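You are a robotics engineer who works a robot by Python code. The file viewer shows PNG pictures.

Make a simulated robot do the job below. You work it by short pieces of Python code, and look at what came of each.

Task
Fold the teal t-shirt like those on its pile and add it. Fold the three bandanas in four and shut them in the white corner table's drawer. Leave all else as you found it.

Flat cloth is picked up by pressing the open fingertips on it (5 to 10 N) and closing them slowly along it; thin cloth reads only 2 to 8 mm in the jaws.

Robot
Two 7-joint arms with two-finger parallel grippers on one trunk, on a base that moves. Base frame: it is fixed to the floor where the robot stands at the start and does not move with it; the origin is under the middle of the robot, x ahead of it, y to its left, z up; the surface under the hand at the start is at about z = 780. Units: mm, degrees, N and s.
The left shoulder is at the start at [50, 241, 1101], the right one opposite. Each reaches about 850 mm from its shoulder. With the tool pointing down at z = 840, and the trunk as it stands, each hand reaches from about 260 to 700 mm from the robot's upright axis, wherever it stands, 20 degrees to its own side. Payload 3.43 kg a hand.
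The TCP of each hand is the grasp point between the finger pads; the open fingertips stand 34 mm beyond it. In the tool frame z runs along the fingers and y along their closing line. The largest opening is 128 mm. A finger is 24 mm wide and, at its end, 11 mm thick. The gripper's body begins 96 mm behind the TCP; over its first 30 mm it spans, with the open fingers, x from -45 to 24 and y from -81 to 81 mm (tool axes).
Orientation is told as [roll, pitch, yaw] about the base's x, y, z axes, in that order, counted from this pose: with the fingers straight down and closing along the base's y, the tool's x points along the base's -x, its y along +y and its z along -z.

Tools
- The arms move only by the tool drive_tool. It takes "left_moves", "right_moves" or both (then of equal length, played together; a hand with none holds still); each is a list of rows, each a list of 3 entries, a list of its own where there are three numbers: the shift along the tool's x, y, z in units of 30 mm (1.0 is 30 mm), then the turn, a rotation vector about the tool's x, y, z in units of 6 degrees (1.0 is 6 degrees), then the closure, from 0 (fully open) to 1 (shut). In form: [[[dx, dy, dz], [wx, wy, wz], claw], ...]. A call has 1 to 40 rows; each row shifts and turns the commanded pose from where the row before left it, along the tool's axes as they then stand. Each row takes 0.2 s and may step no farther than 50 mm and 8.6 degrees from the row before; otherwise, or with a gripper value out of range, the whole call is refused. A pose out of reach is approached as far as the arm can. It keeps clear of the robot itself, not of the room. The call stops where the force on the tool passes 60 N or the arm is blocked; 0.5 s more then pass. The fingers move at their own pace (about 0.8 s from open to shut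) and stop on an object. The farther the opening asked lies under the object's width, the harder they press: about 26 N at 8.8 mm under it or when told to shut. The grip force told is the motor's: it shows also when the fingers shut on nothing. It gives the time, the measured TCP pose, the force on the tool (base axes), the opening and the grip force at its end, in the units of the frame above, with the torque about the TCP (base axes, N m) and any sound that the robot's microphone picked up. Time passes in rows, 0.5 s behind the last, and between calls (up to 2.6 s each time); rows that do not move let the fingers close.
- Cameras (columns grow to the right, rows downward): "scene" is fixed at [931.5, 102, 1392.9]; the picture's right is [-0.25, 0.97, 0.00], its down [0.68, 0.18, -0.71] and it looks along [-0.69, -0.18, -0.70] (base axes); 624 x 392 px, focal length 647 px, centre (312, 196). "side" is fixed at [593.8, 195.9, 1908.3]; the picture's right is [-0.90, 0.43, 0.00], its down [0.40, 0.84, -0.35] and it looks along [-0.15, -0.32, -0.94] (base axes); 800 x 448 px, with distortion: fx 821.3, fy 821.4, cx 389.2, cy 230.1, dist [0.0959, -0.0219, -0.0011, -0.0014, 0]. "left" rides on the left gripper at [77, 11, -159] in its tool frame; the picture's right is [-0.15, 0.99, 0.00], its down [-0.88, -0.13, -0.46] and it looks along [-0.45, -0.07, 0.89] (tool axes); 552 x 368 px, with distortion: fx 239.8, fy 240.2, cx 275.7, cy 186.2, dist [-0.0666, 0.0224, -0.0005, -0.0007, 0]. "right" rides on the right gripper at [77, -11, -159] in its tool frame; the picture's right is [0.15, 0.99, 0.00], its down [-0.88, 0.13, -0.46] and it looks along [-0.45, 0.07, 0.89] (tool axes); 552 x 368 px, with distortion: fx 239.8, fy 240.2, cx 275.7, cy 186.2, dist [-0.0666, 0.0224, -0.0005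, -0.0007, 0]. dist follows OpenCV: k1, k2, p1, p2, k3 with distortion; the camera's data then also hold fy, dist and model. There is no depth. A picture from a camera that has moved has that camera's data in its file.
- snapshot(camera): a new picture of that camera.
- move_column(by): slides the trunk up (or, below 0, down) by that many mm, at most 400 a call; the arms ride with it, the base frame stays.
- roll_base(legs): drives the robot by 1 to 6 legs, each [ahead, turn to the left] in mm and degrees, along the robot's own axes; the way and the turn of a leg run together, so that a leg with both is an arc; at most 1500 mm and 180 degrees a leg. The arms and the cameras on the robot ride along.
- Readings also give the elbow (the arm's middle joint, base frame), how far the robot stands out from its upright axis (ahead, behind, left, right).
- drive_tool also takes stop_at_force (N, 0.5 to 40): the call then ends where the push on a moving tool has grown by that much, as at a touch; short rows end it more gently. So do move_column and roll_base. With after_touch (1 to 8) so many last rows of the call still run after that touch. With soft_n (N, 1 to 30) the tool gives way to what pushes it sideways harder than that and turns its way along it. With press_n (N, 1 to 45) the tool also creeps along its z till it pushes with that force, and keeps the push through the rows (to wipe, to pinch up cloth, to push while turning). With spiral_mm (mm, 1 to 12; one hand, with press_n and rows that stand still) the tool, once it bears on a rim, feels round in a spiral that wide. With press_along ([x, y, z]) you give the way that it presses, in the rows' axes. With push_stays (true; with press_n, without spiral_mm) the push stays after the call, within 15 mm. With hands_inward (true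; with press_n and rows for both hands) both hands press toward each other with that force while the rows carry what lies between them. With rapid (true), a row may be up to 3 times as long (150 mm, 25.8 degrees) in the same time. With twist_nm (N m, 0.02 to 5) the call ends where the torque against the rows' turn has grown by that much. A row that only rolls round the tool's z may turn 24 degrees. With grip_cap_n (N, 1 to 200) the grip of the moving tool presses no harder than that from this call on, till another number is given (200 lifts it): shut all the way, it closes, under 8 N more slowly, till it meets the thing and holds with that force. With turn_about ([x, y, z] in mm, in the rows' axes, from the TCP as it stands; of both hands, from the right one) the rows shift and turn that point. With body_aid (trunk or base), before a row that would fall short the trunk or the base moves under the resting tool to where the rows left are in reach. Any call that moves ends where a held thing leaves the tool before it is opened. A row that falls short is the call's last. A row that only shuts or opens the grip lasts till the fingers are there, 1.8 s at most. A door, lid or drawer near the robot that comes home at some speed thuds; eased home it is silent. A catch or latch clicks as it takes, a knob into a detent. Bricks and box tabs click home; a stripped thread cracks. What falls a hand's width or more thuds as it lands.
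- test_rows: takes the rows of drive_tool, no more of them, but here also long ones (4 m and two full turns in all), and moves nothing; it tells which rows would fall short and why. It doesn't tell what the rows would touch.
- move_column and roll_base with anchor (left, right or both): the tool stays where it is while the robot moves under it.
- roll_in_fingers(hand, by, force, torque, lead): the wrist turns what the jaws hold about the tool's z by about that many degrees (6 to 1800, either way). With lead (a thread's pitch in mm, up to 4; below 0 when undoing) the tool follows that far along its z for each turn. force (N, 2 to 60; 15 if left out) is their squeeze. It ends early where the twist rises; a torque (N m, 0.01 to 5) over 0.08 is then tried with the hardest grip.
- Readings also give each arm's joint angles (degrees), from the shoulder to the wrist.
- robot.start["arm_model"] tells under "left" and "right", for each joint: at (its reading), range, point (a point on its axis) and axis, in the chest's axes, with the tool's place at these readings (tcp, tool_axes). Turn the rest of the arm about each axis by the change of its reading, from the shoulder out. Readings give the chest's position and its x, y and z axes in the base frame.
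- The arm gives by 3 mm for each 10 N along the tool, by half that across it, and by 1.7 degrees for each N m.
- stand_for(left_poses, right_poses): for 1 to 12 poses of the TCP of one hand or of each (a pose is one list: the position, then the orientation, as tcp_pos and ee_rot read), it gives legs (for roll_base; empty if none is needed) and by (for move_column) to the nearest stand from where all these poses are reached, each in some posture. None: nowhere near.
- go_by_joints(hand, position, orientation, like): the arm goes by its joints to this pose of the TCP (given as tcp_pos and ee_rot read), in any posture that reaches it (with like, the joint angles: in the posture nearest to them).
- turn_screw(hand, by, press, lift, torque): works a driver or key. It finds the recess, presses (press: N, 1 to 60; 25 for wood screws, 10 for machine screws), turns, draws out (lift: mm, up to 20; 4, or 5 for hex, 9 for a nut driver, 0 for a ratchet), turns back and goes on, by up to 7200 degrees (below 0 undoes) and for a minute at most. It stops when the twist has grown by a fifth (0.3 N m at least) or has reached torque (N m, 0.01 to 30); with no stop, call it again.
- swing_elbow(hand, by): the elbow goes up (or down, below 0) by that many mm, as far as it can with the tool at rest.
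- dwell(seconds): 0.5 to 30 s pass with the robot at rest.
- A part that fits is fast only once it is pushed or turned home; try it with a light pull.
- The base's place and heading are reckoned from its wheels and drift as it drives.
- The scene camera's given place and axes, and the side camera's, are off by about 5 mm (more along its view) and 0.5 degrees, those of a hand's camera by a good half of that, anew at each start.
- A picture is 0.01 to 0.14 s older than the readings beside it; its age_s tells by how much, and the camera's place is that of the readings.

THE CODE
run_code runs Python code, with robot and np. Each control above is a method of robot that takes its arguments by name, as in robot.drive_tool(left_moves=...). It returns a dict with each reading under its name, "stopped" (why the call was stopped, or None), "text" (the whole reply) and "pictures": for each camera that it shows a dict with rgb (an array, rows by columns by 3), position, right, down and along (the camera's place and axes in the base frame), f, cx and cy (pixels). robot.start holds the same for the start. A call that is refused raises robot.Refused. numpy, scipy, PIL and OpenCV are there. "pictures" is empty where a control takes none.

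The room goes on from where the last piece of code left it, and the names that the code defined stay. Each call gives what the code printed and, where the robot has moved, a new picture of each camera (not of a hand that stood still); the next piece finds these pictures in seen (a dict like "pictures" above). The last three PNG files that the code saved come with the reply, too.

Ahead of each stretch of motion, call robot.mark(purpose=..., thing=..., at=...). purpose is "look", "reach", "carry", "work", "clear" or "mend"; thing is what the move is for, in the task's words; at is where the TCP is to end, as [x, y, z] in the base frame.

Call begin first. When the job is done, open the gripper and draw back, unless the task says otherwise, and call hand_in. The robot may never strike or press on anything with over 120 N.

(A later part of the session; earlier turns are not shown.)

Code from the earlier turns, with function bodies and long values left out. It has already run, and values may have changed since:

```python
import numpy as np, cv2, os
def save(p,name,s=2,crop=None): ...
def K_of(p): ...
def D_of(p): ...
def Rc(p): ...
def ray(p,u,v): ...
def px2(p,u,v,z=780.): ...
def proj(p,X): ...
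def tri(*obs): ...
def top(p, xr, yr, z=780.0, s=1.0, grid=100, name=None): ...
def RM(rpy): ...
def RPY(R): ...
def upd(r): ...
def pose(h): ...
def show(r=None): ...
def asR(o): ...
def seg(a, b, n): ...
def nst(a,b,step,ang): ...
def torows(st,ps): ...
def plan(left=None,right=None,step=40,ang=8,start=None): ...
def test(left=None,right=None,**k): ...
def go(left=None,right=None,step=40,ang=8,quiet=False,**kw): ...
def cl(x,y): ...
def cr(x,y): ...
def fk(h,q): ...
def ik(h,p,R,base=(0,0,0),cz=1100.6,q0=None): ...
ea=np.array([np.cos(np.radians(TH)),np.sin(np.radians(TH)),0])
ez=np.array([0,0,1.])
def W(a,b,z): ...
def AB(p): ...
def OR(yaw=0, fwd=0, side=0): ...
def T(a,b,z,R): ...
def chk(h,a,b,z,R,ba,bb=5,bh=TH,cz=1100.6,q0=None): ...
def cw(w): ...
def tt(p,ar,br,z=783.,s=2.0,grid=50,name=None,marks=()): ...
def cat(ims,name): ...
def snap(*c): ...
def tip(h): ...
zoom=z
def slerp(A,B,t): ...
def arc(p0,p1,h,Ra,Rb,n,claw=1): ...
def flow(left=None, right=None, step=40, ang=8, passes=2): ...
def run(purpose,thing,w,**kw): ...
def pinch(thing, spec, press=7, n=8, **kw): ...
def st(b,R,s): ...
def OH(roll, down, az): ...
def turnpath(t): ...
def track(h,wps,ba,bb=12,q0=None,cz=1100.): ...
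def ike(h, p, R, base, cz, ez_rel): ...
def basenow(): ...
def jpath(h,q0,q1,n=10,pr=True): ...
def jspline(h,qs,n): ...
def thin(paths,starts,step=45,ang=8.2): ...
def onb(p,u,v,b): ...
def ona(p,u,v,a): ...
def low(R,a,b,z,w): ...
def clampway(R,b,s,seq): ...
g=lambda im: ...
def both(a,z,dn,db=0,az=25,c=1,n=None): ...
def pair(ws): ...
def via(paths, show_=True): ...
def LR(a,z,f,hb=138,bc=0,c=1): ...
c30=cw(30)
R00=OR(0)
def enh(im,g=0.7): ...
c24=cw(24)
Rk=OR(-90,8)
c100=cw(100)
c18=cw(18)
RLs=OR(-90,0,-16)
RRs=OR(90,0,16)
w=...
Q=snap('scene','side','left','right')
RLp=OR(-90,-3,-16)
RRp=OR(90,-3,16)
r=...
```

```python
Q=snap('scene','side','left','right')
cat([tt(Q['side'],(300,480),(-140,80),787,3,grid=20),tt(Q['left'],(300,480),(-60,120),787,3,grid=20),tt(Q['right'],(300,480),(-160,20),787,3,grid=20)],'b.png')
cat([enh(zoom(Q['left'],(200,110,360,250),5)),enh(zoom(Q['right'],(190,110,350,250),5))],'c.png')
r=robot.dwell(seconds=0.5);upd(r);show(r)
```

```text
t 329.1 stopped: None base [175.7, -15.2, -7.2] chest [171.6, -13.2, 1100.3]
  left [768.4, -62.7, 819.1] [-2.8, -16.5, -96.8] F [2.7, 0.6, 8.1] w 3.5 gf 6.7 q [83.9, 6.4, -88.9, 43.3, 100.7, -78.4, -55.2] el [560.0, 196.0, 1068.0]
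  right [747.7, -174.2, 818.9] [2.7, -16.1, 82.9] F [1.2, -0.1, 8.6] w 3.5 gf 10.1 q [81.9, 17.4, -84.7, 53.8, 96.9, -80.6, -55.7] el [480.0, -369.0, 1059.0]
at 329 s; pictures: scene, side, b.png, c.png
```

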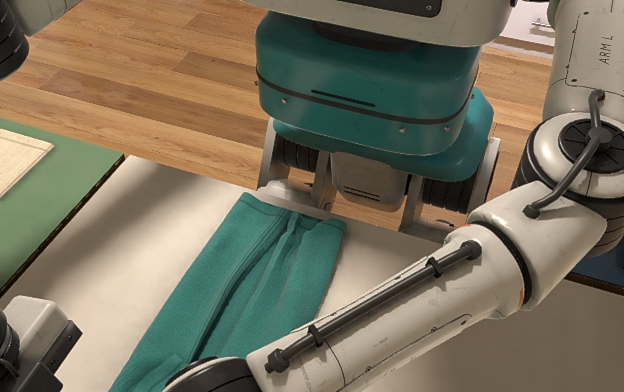

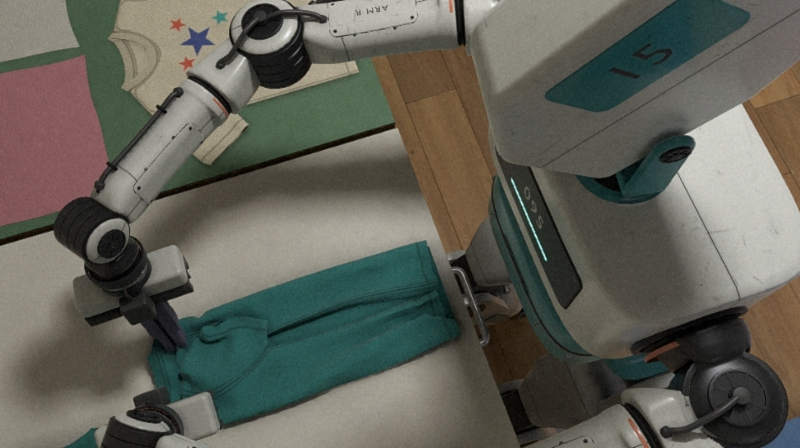

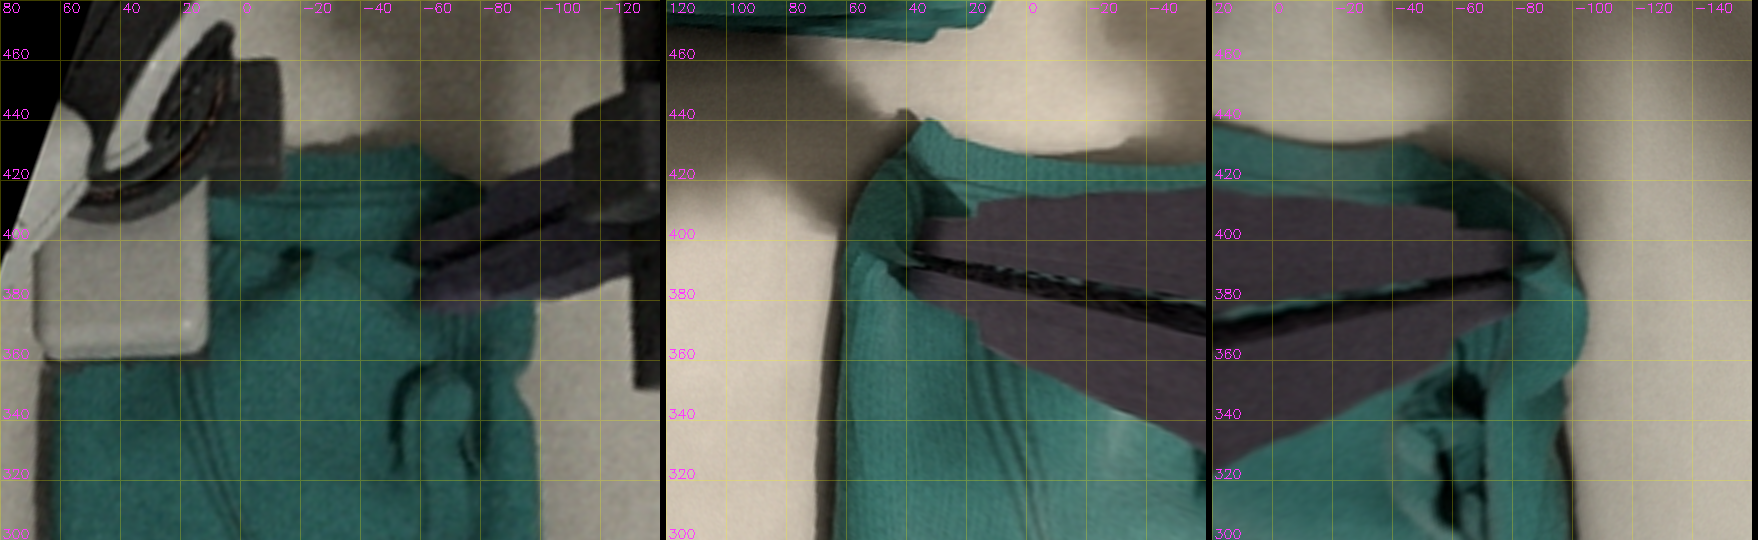

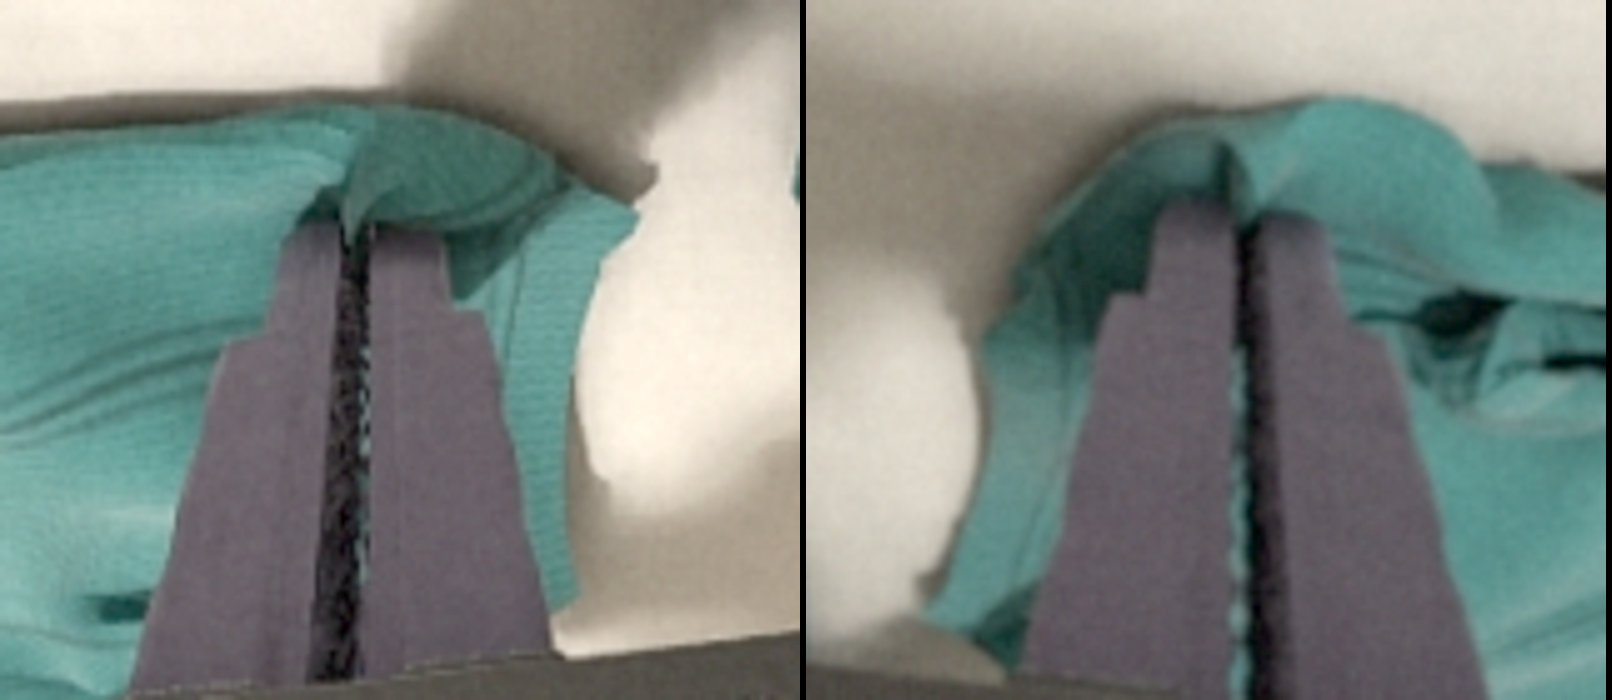

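```python
RLp=OR(-90,-2,-19);RRp=OR(90,-2,19);c36=cw(36)
pl,Rl=pose('left');pr,Rr=pose('right')
w={'left':[(pl+12*ea+2*ez,Rl,c30,4),(T(406,26,812,RLp),RLp,c36,2),(T(403,15,808,RLp),RLp,c36,1)],
   'right':[(pr+12*ea+2*ez,Rr,c30,4),(T(399,-64,812,RRp),RRp,c36,2),(T(396,-53,808,RRp),RRp,c36,1)]}
r=run('mend','teal t-shirt',w)
Q=snap('scene','side','left','right')
cat([tt(Q['side'],(300,480),(-140,80),787,3,grid=20),tt(Q['left'],(300,480),(-60,120),787,3,grid=20),tt(Q['right'],(300,480),(-160,20),787,3,grid=20)],'a.png')
cat([enh(zoom(Q['left'],(200,110,360,250),5)),enh(zoom(Q['right'],(190,110,350,250),5))],'d.png')
```

```text
t 331.1 stopped: None base [175.7, -15.2, -7.2] chest [172.6, -13.5, 1100.3]
  left [772.8, -73.9, 835.9] [-2.3, -18.5, -97.1] F [0.1, -0.5, 0.0] w 35.8 gf 0.1 q [84.6, 5.4, -86.5, 41.8, 100.8, -79.1, -56.0] el [560.0, 191.0, 1072.0]
  right [754.3, -162.5, 835.8] [2.1, -18.9, 83.1] F [0.1, -1.3, -0.2] w 36.2 gf 0.1 q [82.3, 17.0, -82.3, 53.4, 97.5, -80.8, -56.0] el [481.0, -367.0, 1062.0]
  > left joints allow a turn about the tool's z of: [110.0, -230.0]
  > right joints allow a turn about the tool's z of: [230.0, -110.0]
tips [402.3  15.2 803.7] [394.8 -53.2 803.7]
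at 331 s; pictures: scene, right, left, side, a.png, d.png
```

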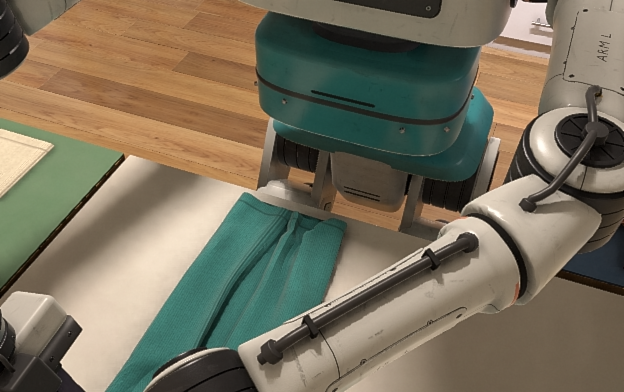

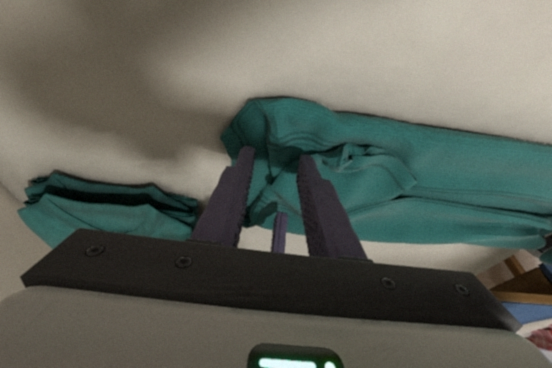

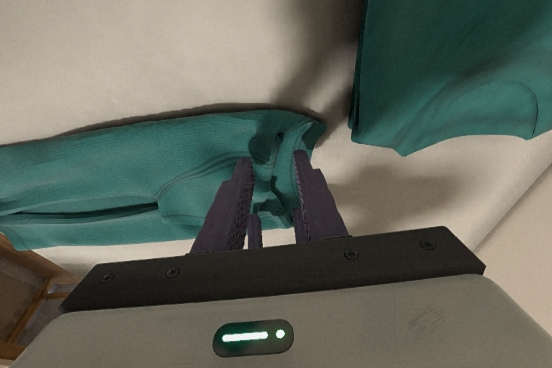

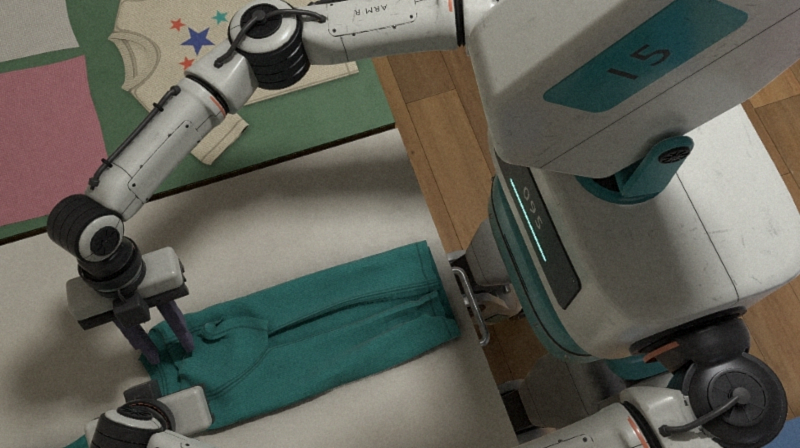

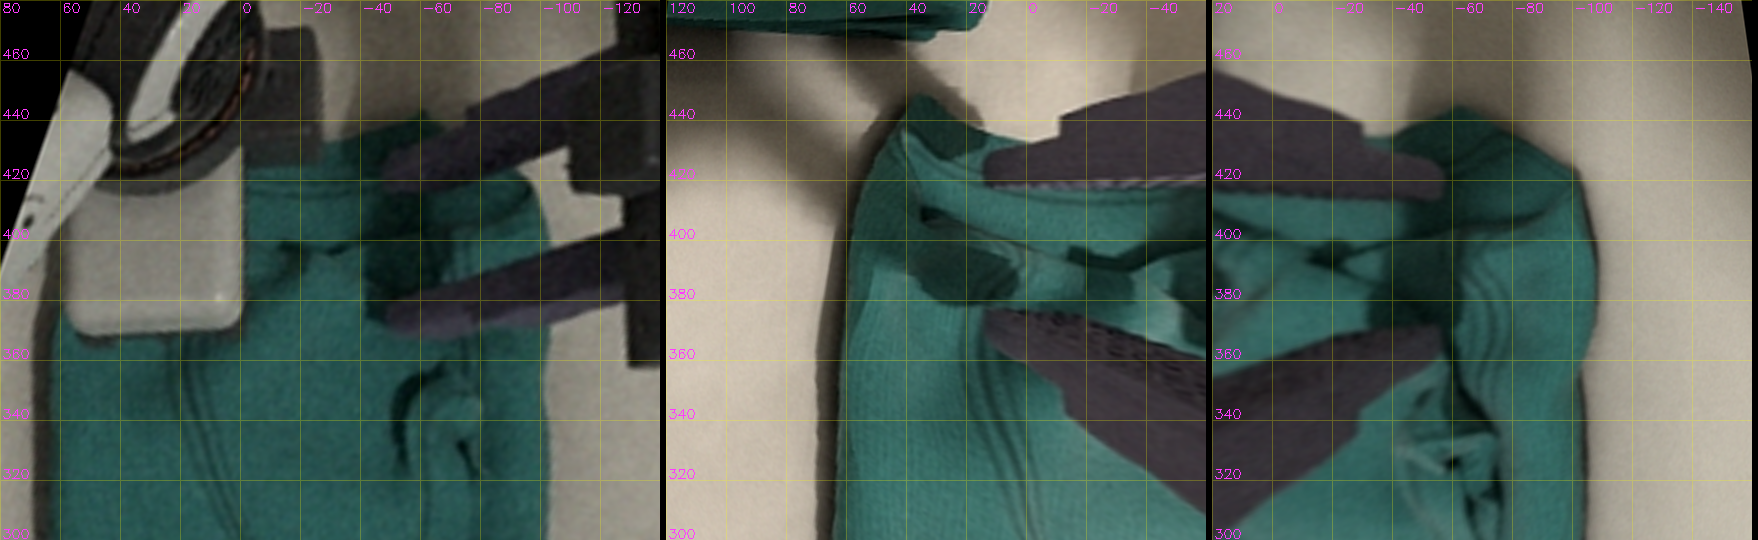

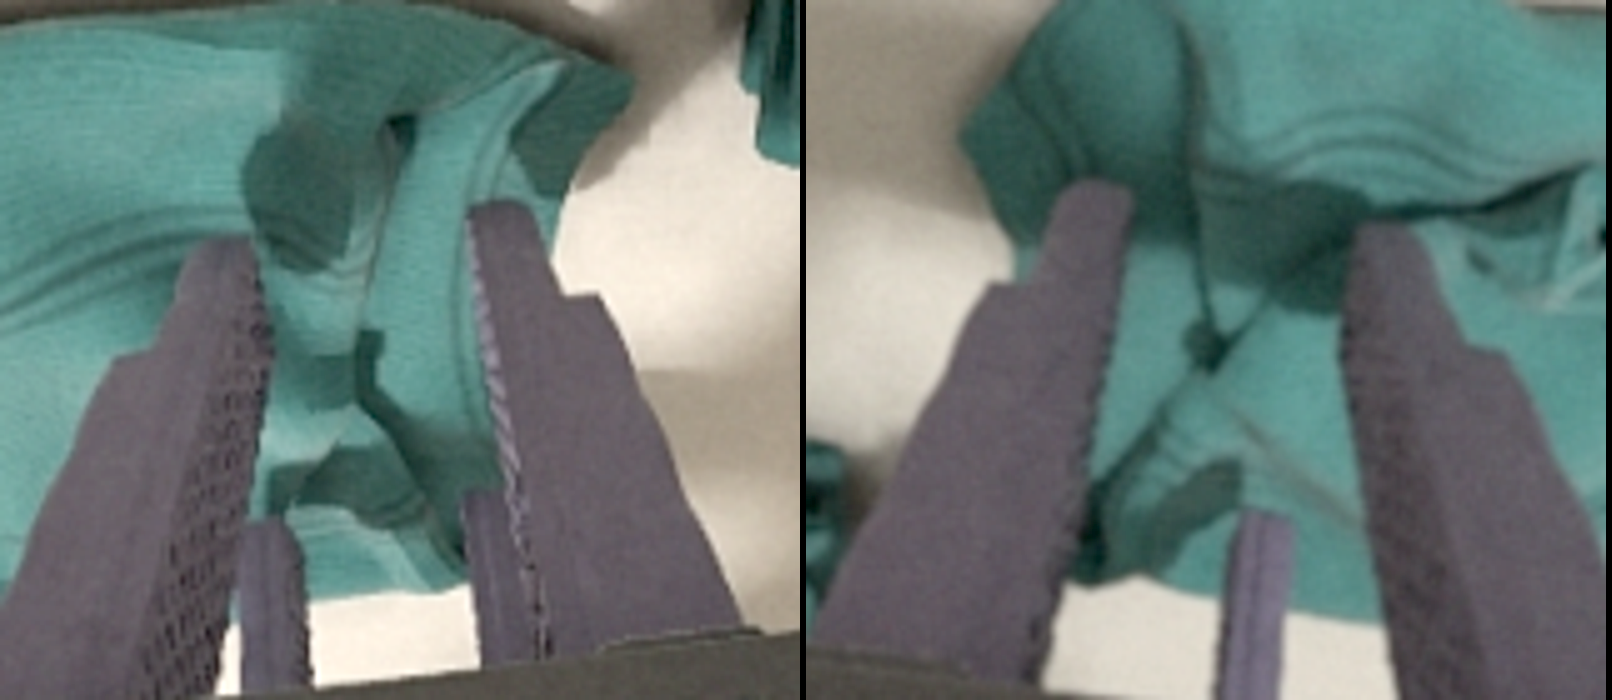

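```python
r=pinch('teal t-shirt',{'left':(403,16,794,RLp,-16*ea),'right':(403,-54,794,RRp,-16*ea)},press=9,n=8)
Q=snap('scene','side','left','right')
cat([tt(Q['side'],(300,480),(-140,80),787,3,grid=20),tt(Q['left'],(300,480),(-60,120),787,3,grid=20),tt(Q['right'],(300,480),(-160,20),787,3,grid=20)],'b.png')
cat([enh(zoom(Q['left'],(200,110,360,250),5)),enh(zoom(Q['right'],(190,110,350,250),5))],'c.png')
```

```text
t 335.3 stopped: None base [175.7, -15.2, -7.2] chest [171.4, -13.2, 1100.3]
  left [757.1, -75.8, 819.1] [-1.6, -19.6, -97.0] F [1.6, -0.2, 8.7] w 2.6 gf 25.6 q [82.1, 9.1, -86.3, 50.2, 98.7, -75.7, -51.7] el [560.0, 211.0, 1059.0]
  right [747.7, -157.5, 818.9] [1.7, -19.1, 83.0] F [3.4, -1.8, 10.1] w 6.4 gf 4.3 q [80.1, 17.7, -82.0, 55.9, 95.9, -78.7, -54.6] el [478.0, -371.0, 1051.0]
  > left joints allow a turn about the tool's z of: [120.0, -220.0]
  > right joints allow a turn about the tool's z of: [230.0, -110.0]
tips [387.3  10.8 787.1] [387.9 -48.9 786.8]
at 335 s; pictures: scene, right, left, side, b.png, c.png
```

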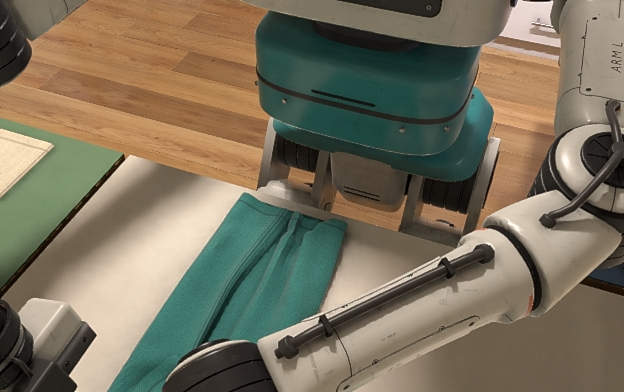

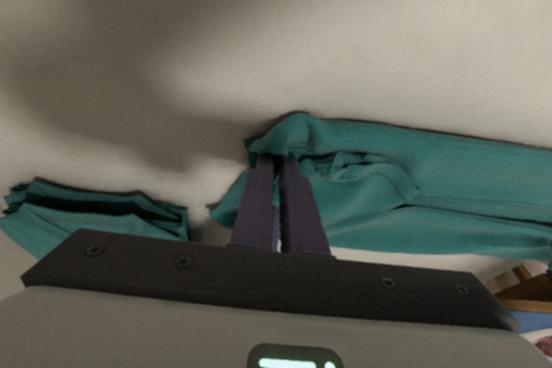

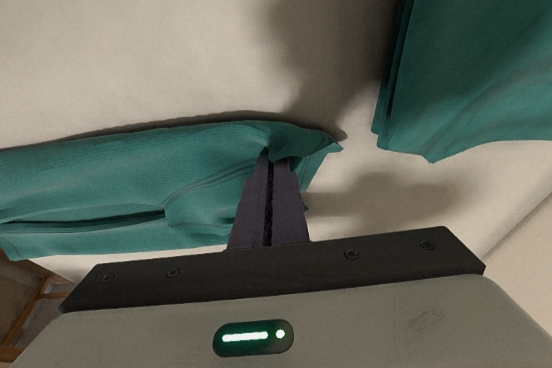

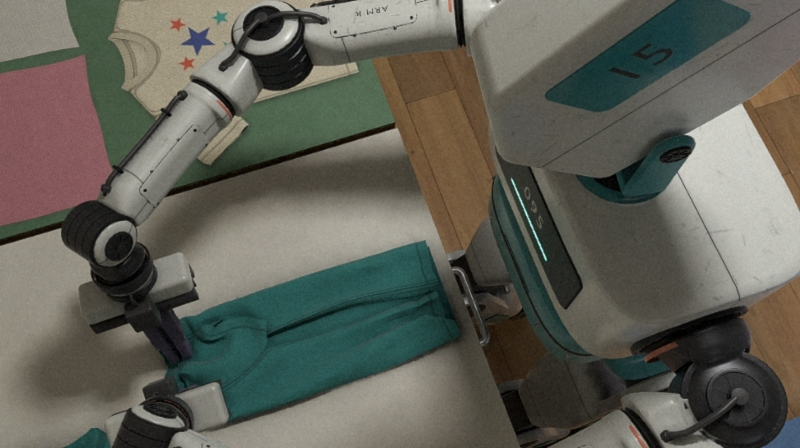

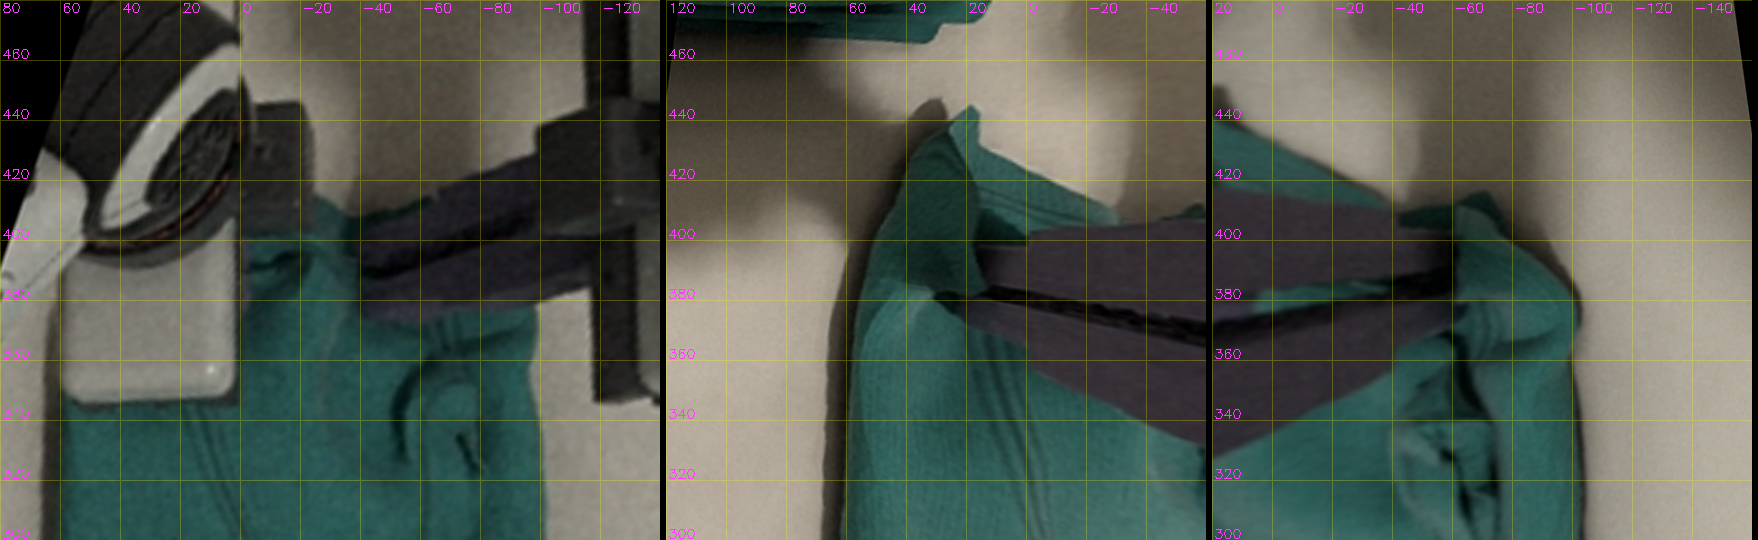

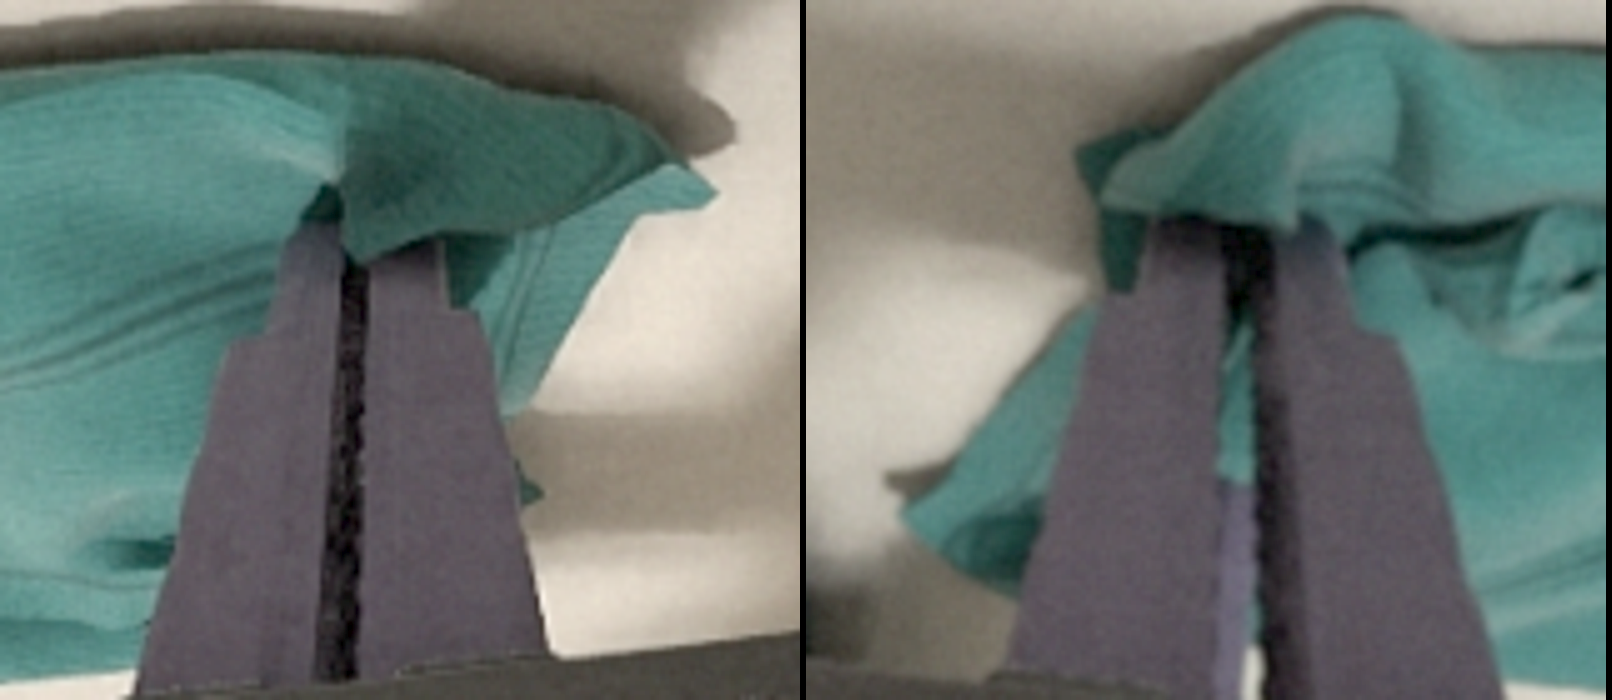

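```python
RLq=OR(-90,-5.5,-19)
pl,Rl=pose('left')
w={'left':[(pl+15*ea+2*ez,Rl,c36,4),(T(404,18,812,RLq),RLq,c36,2),(T(404,20,808,RLq),RLq,c36,1)]}
r=run('mend','teal t-shirt',w)
Q=snap('left')
cat([tt(Q['left'],(300,480),(-60,120),787,3,grid=20),enh(zoom(Q['left'],(200,110,360,250),4))],'a.png')
```

```text
t 337.6 stopped: None base [175.7, -15.2, -7.2] chest [171.9, -13.3, 1100.3]
  left [775.9, -68.8, 834.1] [-5.9, -18.8, -97.0] F [-0.1, -1.5, 0.9] w 35.8 gf 0.1 q [84.0, 0.3, -83.9, 29.5, 101.2, -84.2, -63.3] el [556.0, 164.0, 1070.0]
  right [747.5, -157.5, 818.9] [1.8, -19.1, 83.0] F [2.3, -1.7, 10.5] w 6.4 gf 4.3 q [80.1, 17.8, -82.0, 56.0, 96.0, -78.9, -54.5] el [478.0, -371.0, 1051.0]
  > left joints allow a turn about the tool's z of: [110.0, -230.0]
tips [402.6  20.5 802.1] [387.7 -49.  786.8]
at 338 s; pictures: scene, left, side, a.png
```

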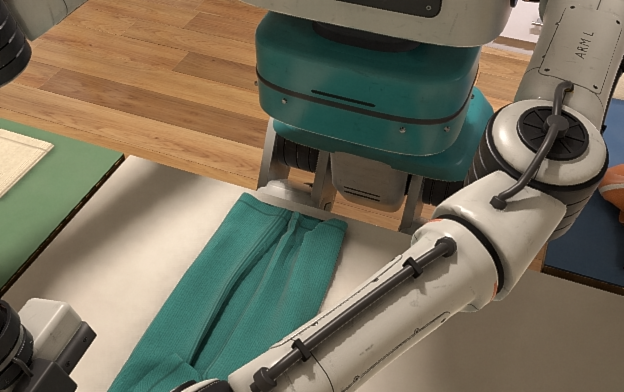

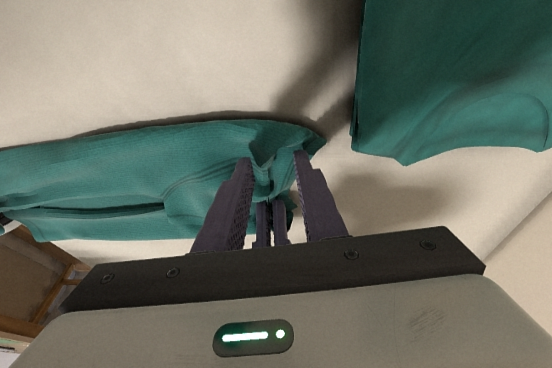

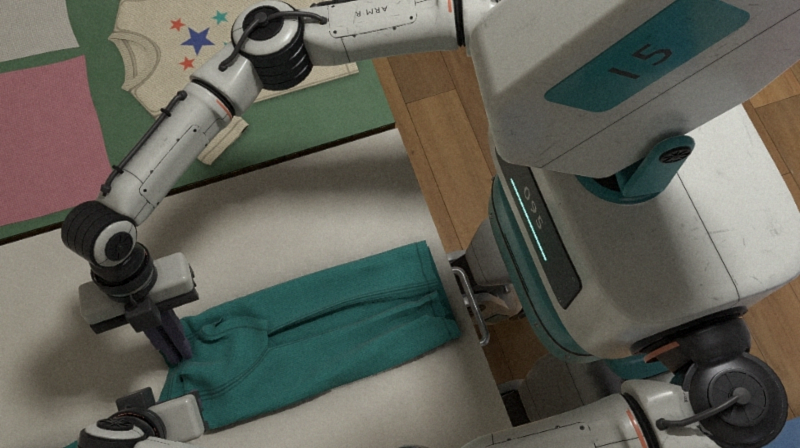

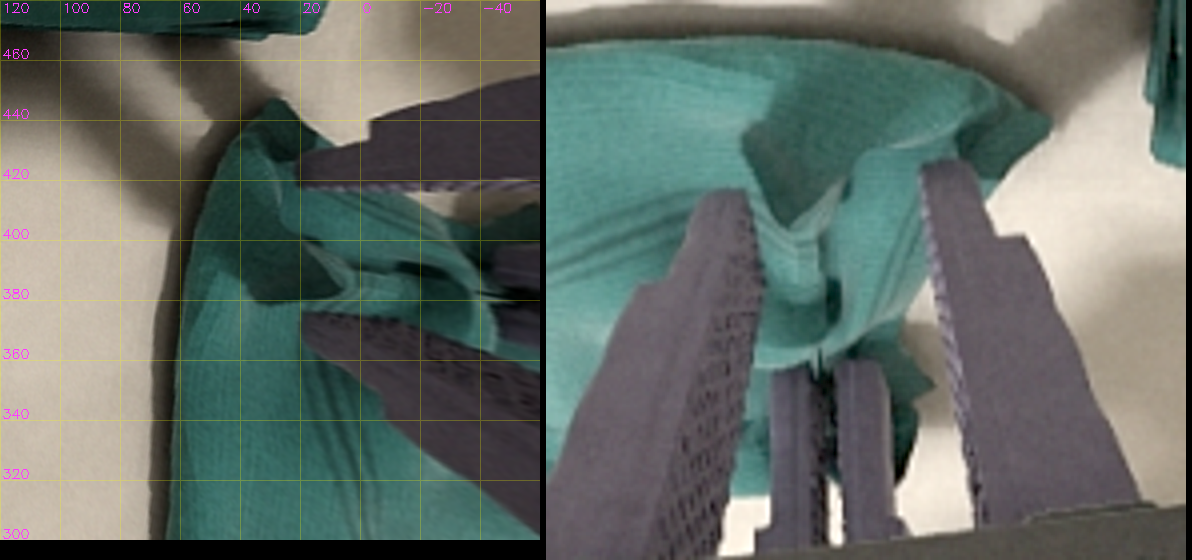

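```python
r=pinch('teal t-shirt',{'left':(406,17,795,RLq,-16*ea)},press=9,n=8)
Q=snap('left','side')
cat([tt(Q['left'],(300,480),(-60,120),787,3,grid=20),enh(zoom(Q['left'],(200,110,360,250),4))],'b.png')
```

```text
t 341.6 stopped: None base [175.7, -15.2, -7.2] chest [171.4, -13.2, 1100.4]
  left [762.2, -75.8, 818.9] [-5.1, -19.4, -97.0] F [2.6, -0.5, 9.6] w 6.1 gf 6.2 q [81.7, 4.1, -83.6, 39.1, 99.4, -80.8, -58.0] el [558.0, 184.0, 1058.1]
  right [747.4, -157.5, 818.9] [1.8, -19.1, 83.0] F [2.8, -1.5, 9.8] w 6.4 gf 4.3 q [80.1, 17.8, -82.0, 56.0, 95.9, -78.8, -54.5] el [478.0, -371.0, 1051.0]
  > left joints allow a turn about the tool's z of: [110.0, -230.0]
tips [390.3  11.6 787. ] [387.6 -49.  786.8]
at 342 s; pictures: scene, left, side, b.png
```

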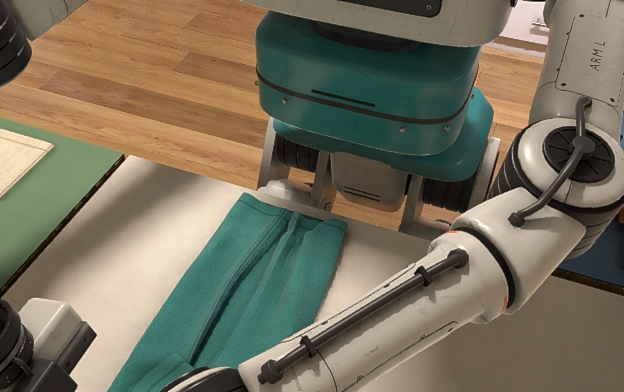

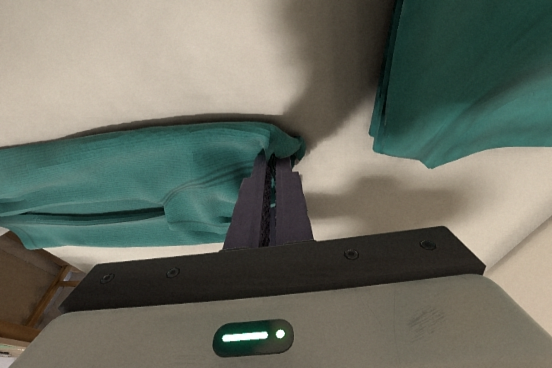

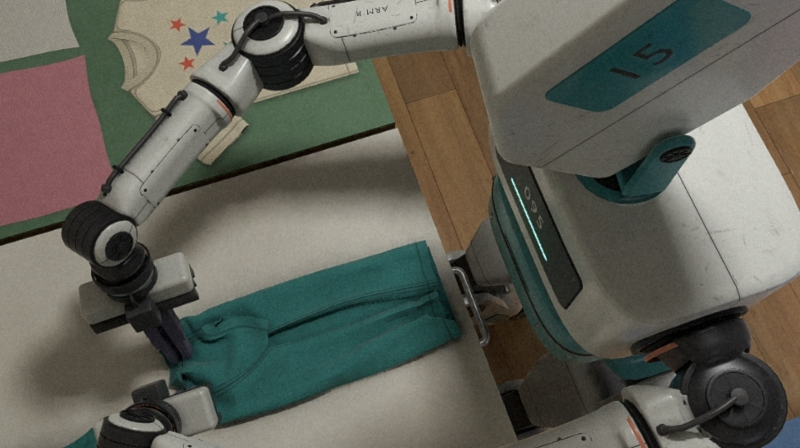

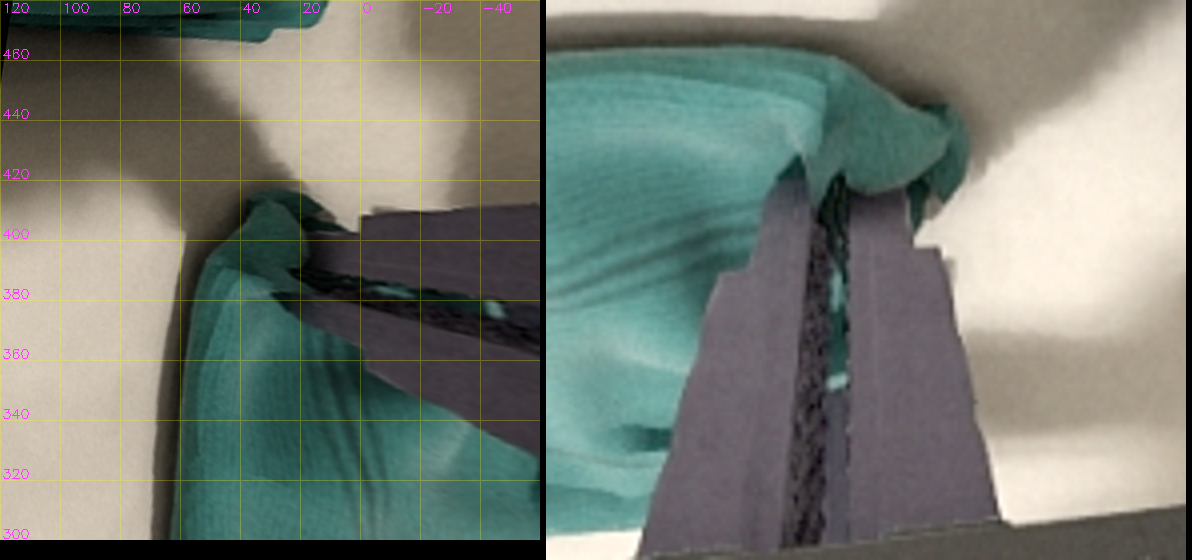

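```python
for fe in (10,6,2,0):
    RLe=OR(-90,fe,-19);RRe=OR(90,fe,19)
    wl=arc((390,12,790),(84,13,810),115,RLq,RLe,20);wr=arc((388,-49,790),(84,-51,810),115,RRp,RRe,20)
    t_=robot.test_rows(**plan(wl,wr,48,8.4))['text'];print(fe,t_)
    if 'every row' in t_: break
r=run('work','teal t-shirt',{'left':wl,'right':wr})
Q=snap('scene','side','left','right')
cat([tt(Q['side'],(-40,300),(-160,120),795,2.2,grid=20),tt(Q['scene'],(-40,300),(-160,120),795,2.2,grid=20)],'a.png')
```

```text
10 right hand would fall short: row 18, 19 (row 18: joint 4 at its end (1 is at the shoulder); short by 15.0 mm and 1.0 degrees; the last pose is in reach with the trunk moved by 50.0 mm; with body_aid the robot looks for a place from which the rows are in reach)
6 every row is in reach
t 346.0 stopped: None base [175.7, -15.2, -7.2] chest [172.5, -13.4, 1100.3]
  left [450.8, -35.1, 838.7] [5.4, -18.4, -97.2] F [-1.5, -0.7, 1.4] w 3.5 gf 25.9 q [83.6, 30.2, -93.7, 137.0, 70.3, -73.5, 19.5] el [543.0, 323.0, 1068.0]
  right [440.1, -123.1, 836.8] [-5.8, -19.2, 83.2] F [-0.3, 0.8, 1.4] w 5.8 gf 3.3 q [77.7, 46.8, -89.2, 143.9, 70.1, -73.7, 8.6] el [386.0, -497.0, 1052.0]
  > left joints allow a turn about the tool's z of: [200.0, -170.0]
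  > right joints allow a turn about the tool's z of: [170.0, -190.0]
tips [ 82.5  14.6 806.6] [ 82.8 -52.3 804.9]
at 346 s; pictures: scene, right, left, side, a.png
```

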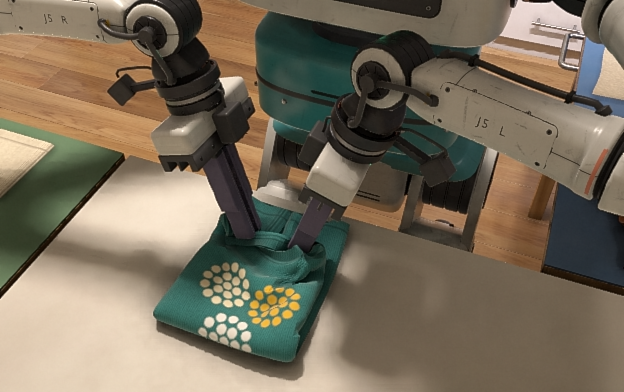

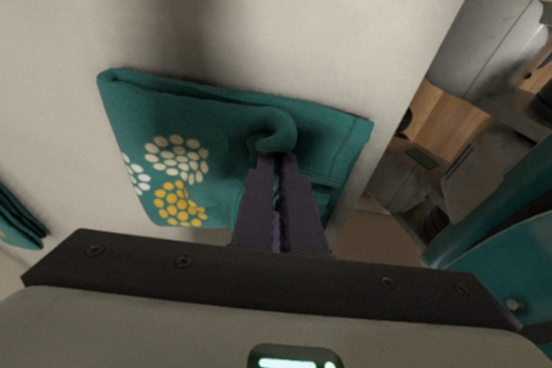

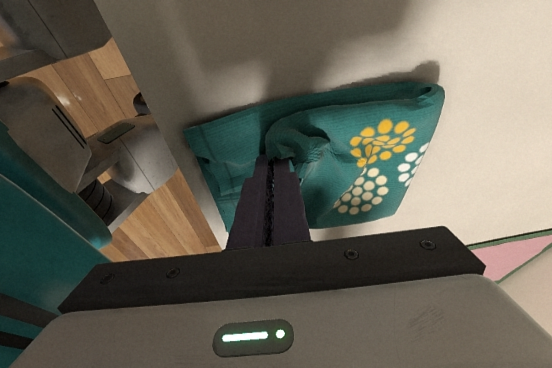

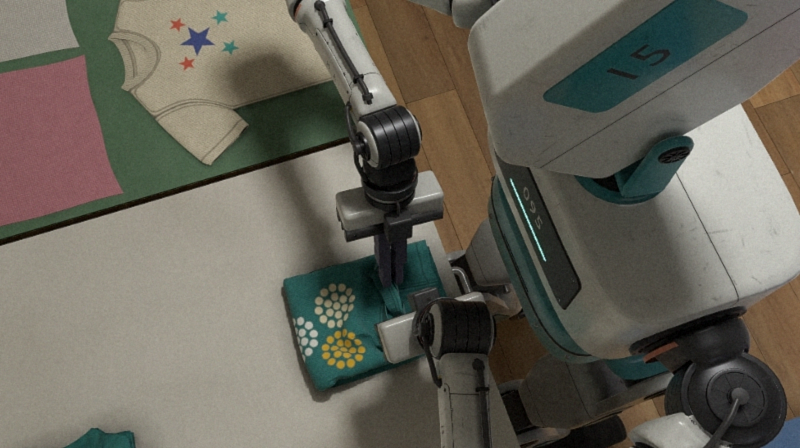

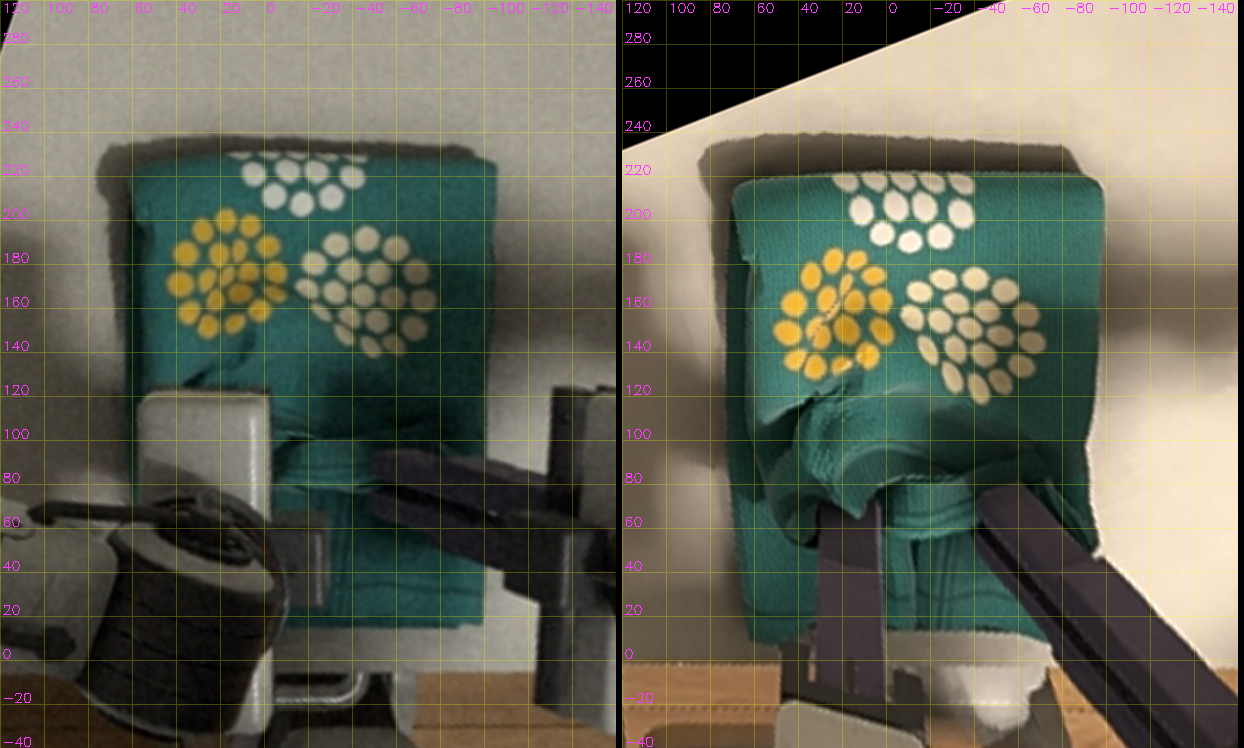

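```python
for fe,ae in ((-14,12),(-18,12),(-18,22),(-20,30)):
    RL2=OR(-90,fe,-19);RR2=OR(90,fe,19);RL1=OR(-90,0,-19);RR1=OR(90,0,19)
    w={'left':[(T(76,17,807,RL1),RL1,c24,4),(T(ae,20,805,RL2),RL2,c24,7),(T(ae+6,34,850,RL2),RL2,c24,2)],
       'right':[(T(76,-55,806,RR1),RR1,c24,4),(T(ae,-60,804,RR2),RR2,c24,7),(T(ae+6,-74,850,RR2),RR2,c24,2)]}
    t_=robot.test_rows(**plan(w['left'],w['right'],48,8.4))['text'];print(fe,t_)
    if 'every row' in t_: break
r=run('work','teal t-shirt',w)
Q=snap('scene','side','left','right')
cat([tt(Q['side'],(-40,300),(-160,120),795,2.2,grid=20),tt(Q['scene'],(-40,300),(-160,120),795,2.2,grid=20)],'b.png')
```

```text
-14 every row is in reach
t 349.4 stopped: None base [175.7, -15.2, -7.2] chest [172.5, -13.5, 1099.2]
  left [400.6, -8.4, 881.2] [-13.5, -19.0, -96.8] F [0.1, -1.0, 0.5] w 23.7 gf 0.0 q [85.3, 35.8, -85.8, 136.0, 98.8, -73.0, 6.7] el [533.0, 351.0, 1079.0]
  right [384.5, -137.6, 881.1] [14.1, -18.8, 82.9] F [-1.5, 1.3, -2.8] w 24.0 gf 0.1 q [80.8, 50.8, -80.9, 140.6, 102.5, -77.5, -3.9] el [372.0, -511.0, 1069.0]
  > left joints allow a turn about the tool's z of: [180.0, -170.0]
  > right joints allow a turn about the tool's z of: [180.0, -170.0]
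tips [ 18.3  34.8 849.9] [ 17.7 -73.9 849.9]
at 349 s; pictures: scene, right, left, side, b.png
```

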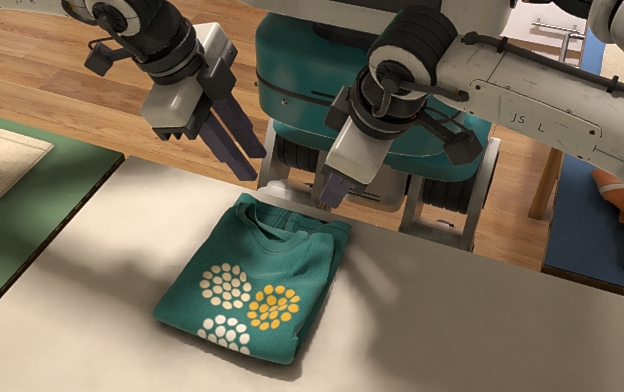

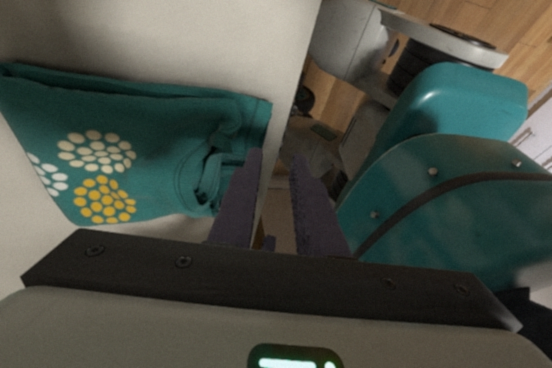

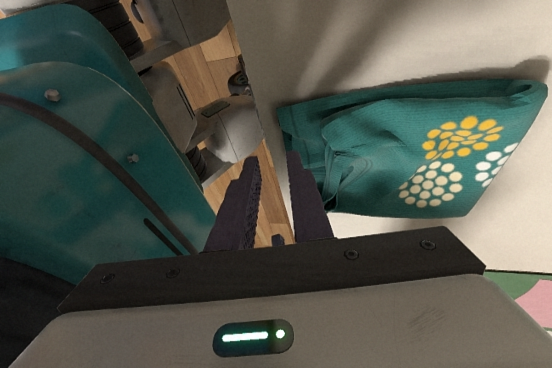

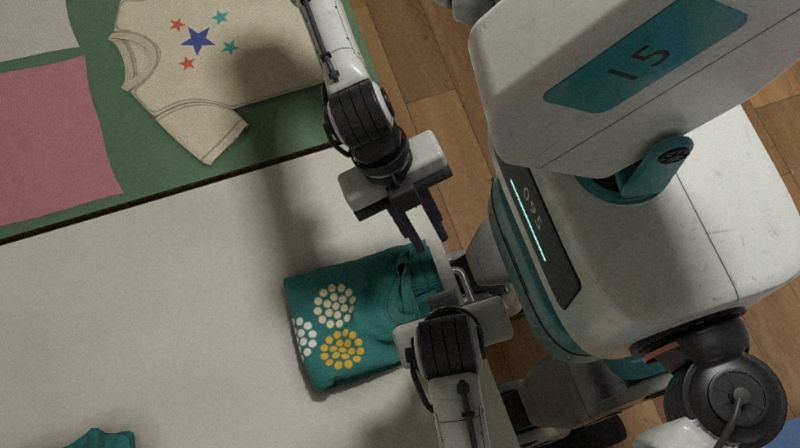

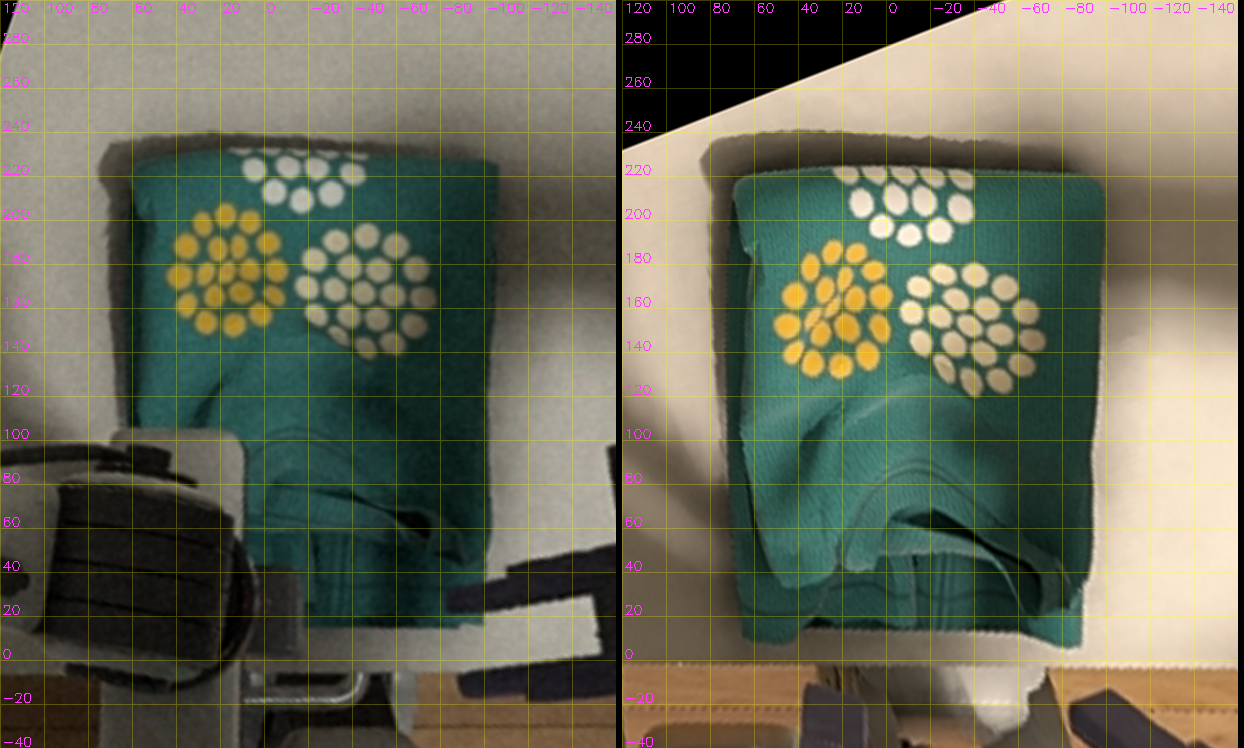

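```python
RL3=OR(-90,-6,-14);RR3=OR(90,-6,14);RL4=OR(-90,-12,-14);RR4=OR(90,-12,14)
w={'left':[(T(78,24,835,RL3),RL3,1,2),(T(78,24,803,RL3),RL3,1,2),(T(42,26,797,RL4),RL4,1,4),(T(40,26,793,RL4),RL4,1,2),(T(48,36,845,RL4),RL4,1,2)],
   'right':[(T(78,-64,835,RR3),RR3,1,2),(T(74,-64,806,RR3),RR3,1,2),(T(36,-66,798,RR4),RR4,1,4),(T(34,-66,793,RR4),RR4,1,2),(T(44,-80,845,RR4),RR4,1,2)]}
r=run('work','teal t-shirt',w)
Q=snap('scene','side','left','right')
cat([tt(Q['side'],(-40,300),(-160,120),795,2.2,grid=20),tt(Q['scene'],(-40,300),(-160,120),795,2.2,grid=20)],'a.png')
```

```text
t 352.3 stopped: None base [175.7, -15.2, -7.2] chest [172.8, -13.4, 1100.7]
  left [429.0, -14.0, 876.8] [-11.9, -14.1, -97.3] F [0.6, -0.2, -1.0] w 0.0 gf 20.8 q [87.0, 31.6, -87.1, 129.6, 99.0, -77.3, 5.2] el [542.0, 330.0, 1087.0]
  right [409.0, -143.9, 877.2] [11.8, -13.9, 83.0] F [-0.7, 0.2, -1.6] w 0.0 gf 20.0 q [83.8, 47.1, -83.4, 136.6, 100.7, -80.9, -2.8] el [389.0, -499.0, 1079.0]
  > left joints allow a turn about the tool's z of: [170.0, -170.0]
  > right joints allow a turn about the tool's z of: [180.0, -170.0]
tips [ 48.1  35.5 844.5] [ 44.1 -79.8 844.9]
at 352 s; pictures: scene, right, left, side, a.png
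```

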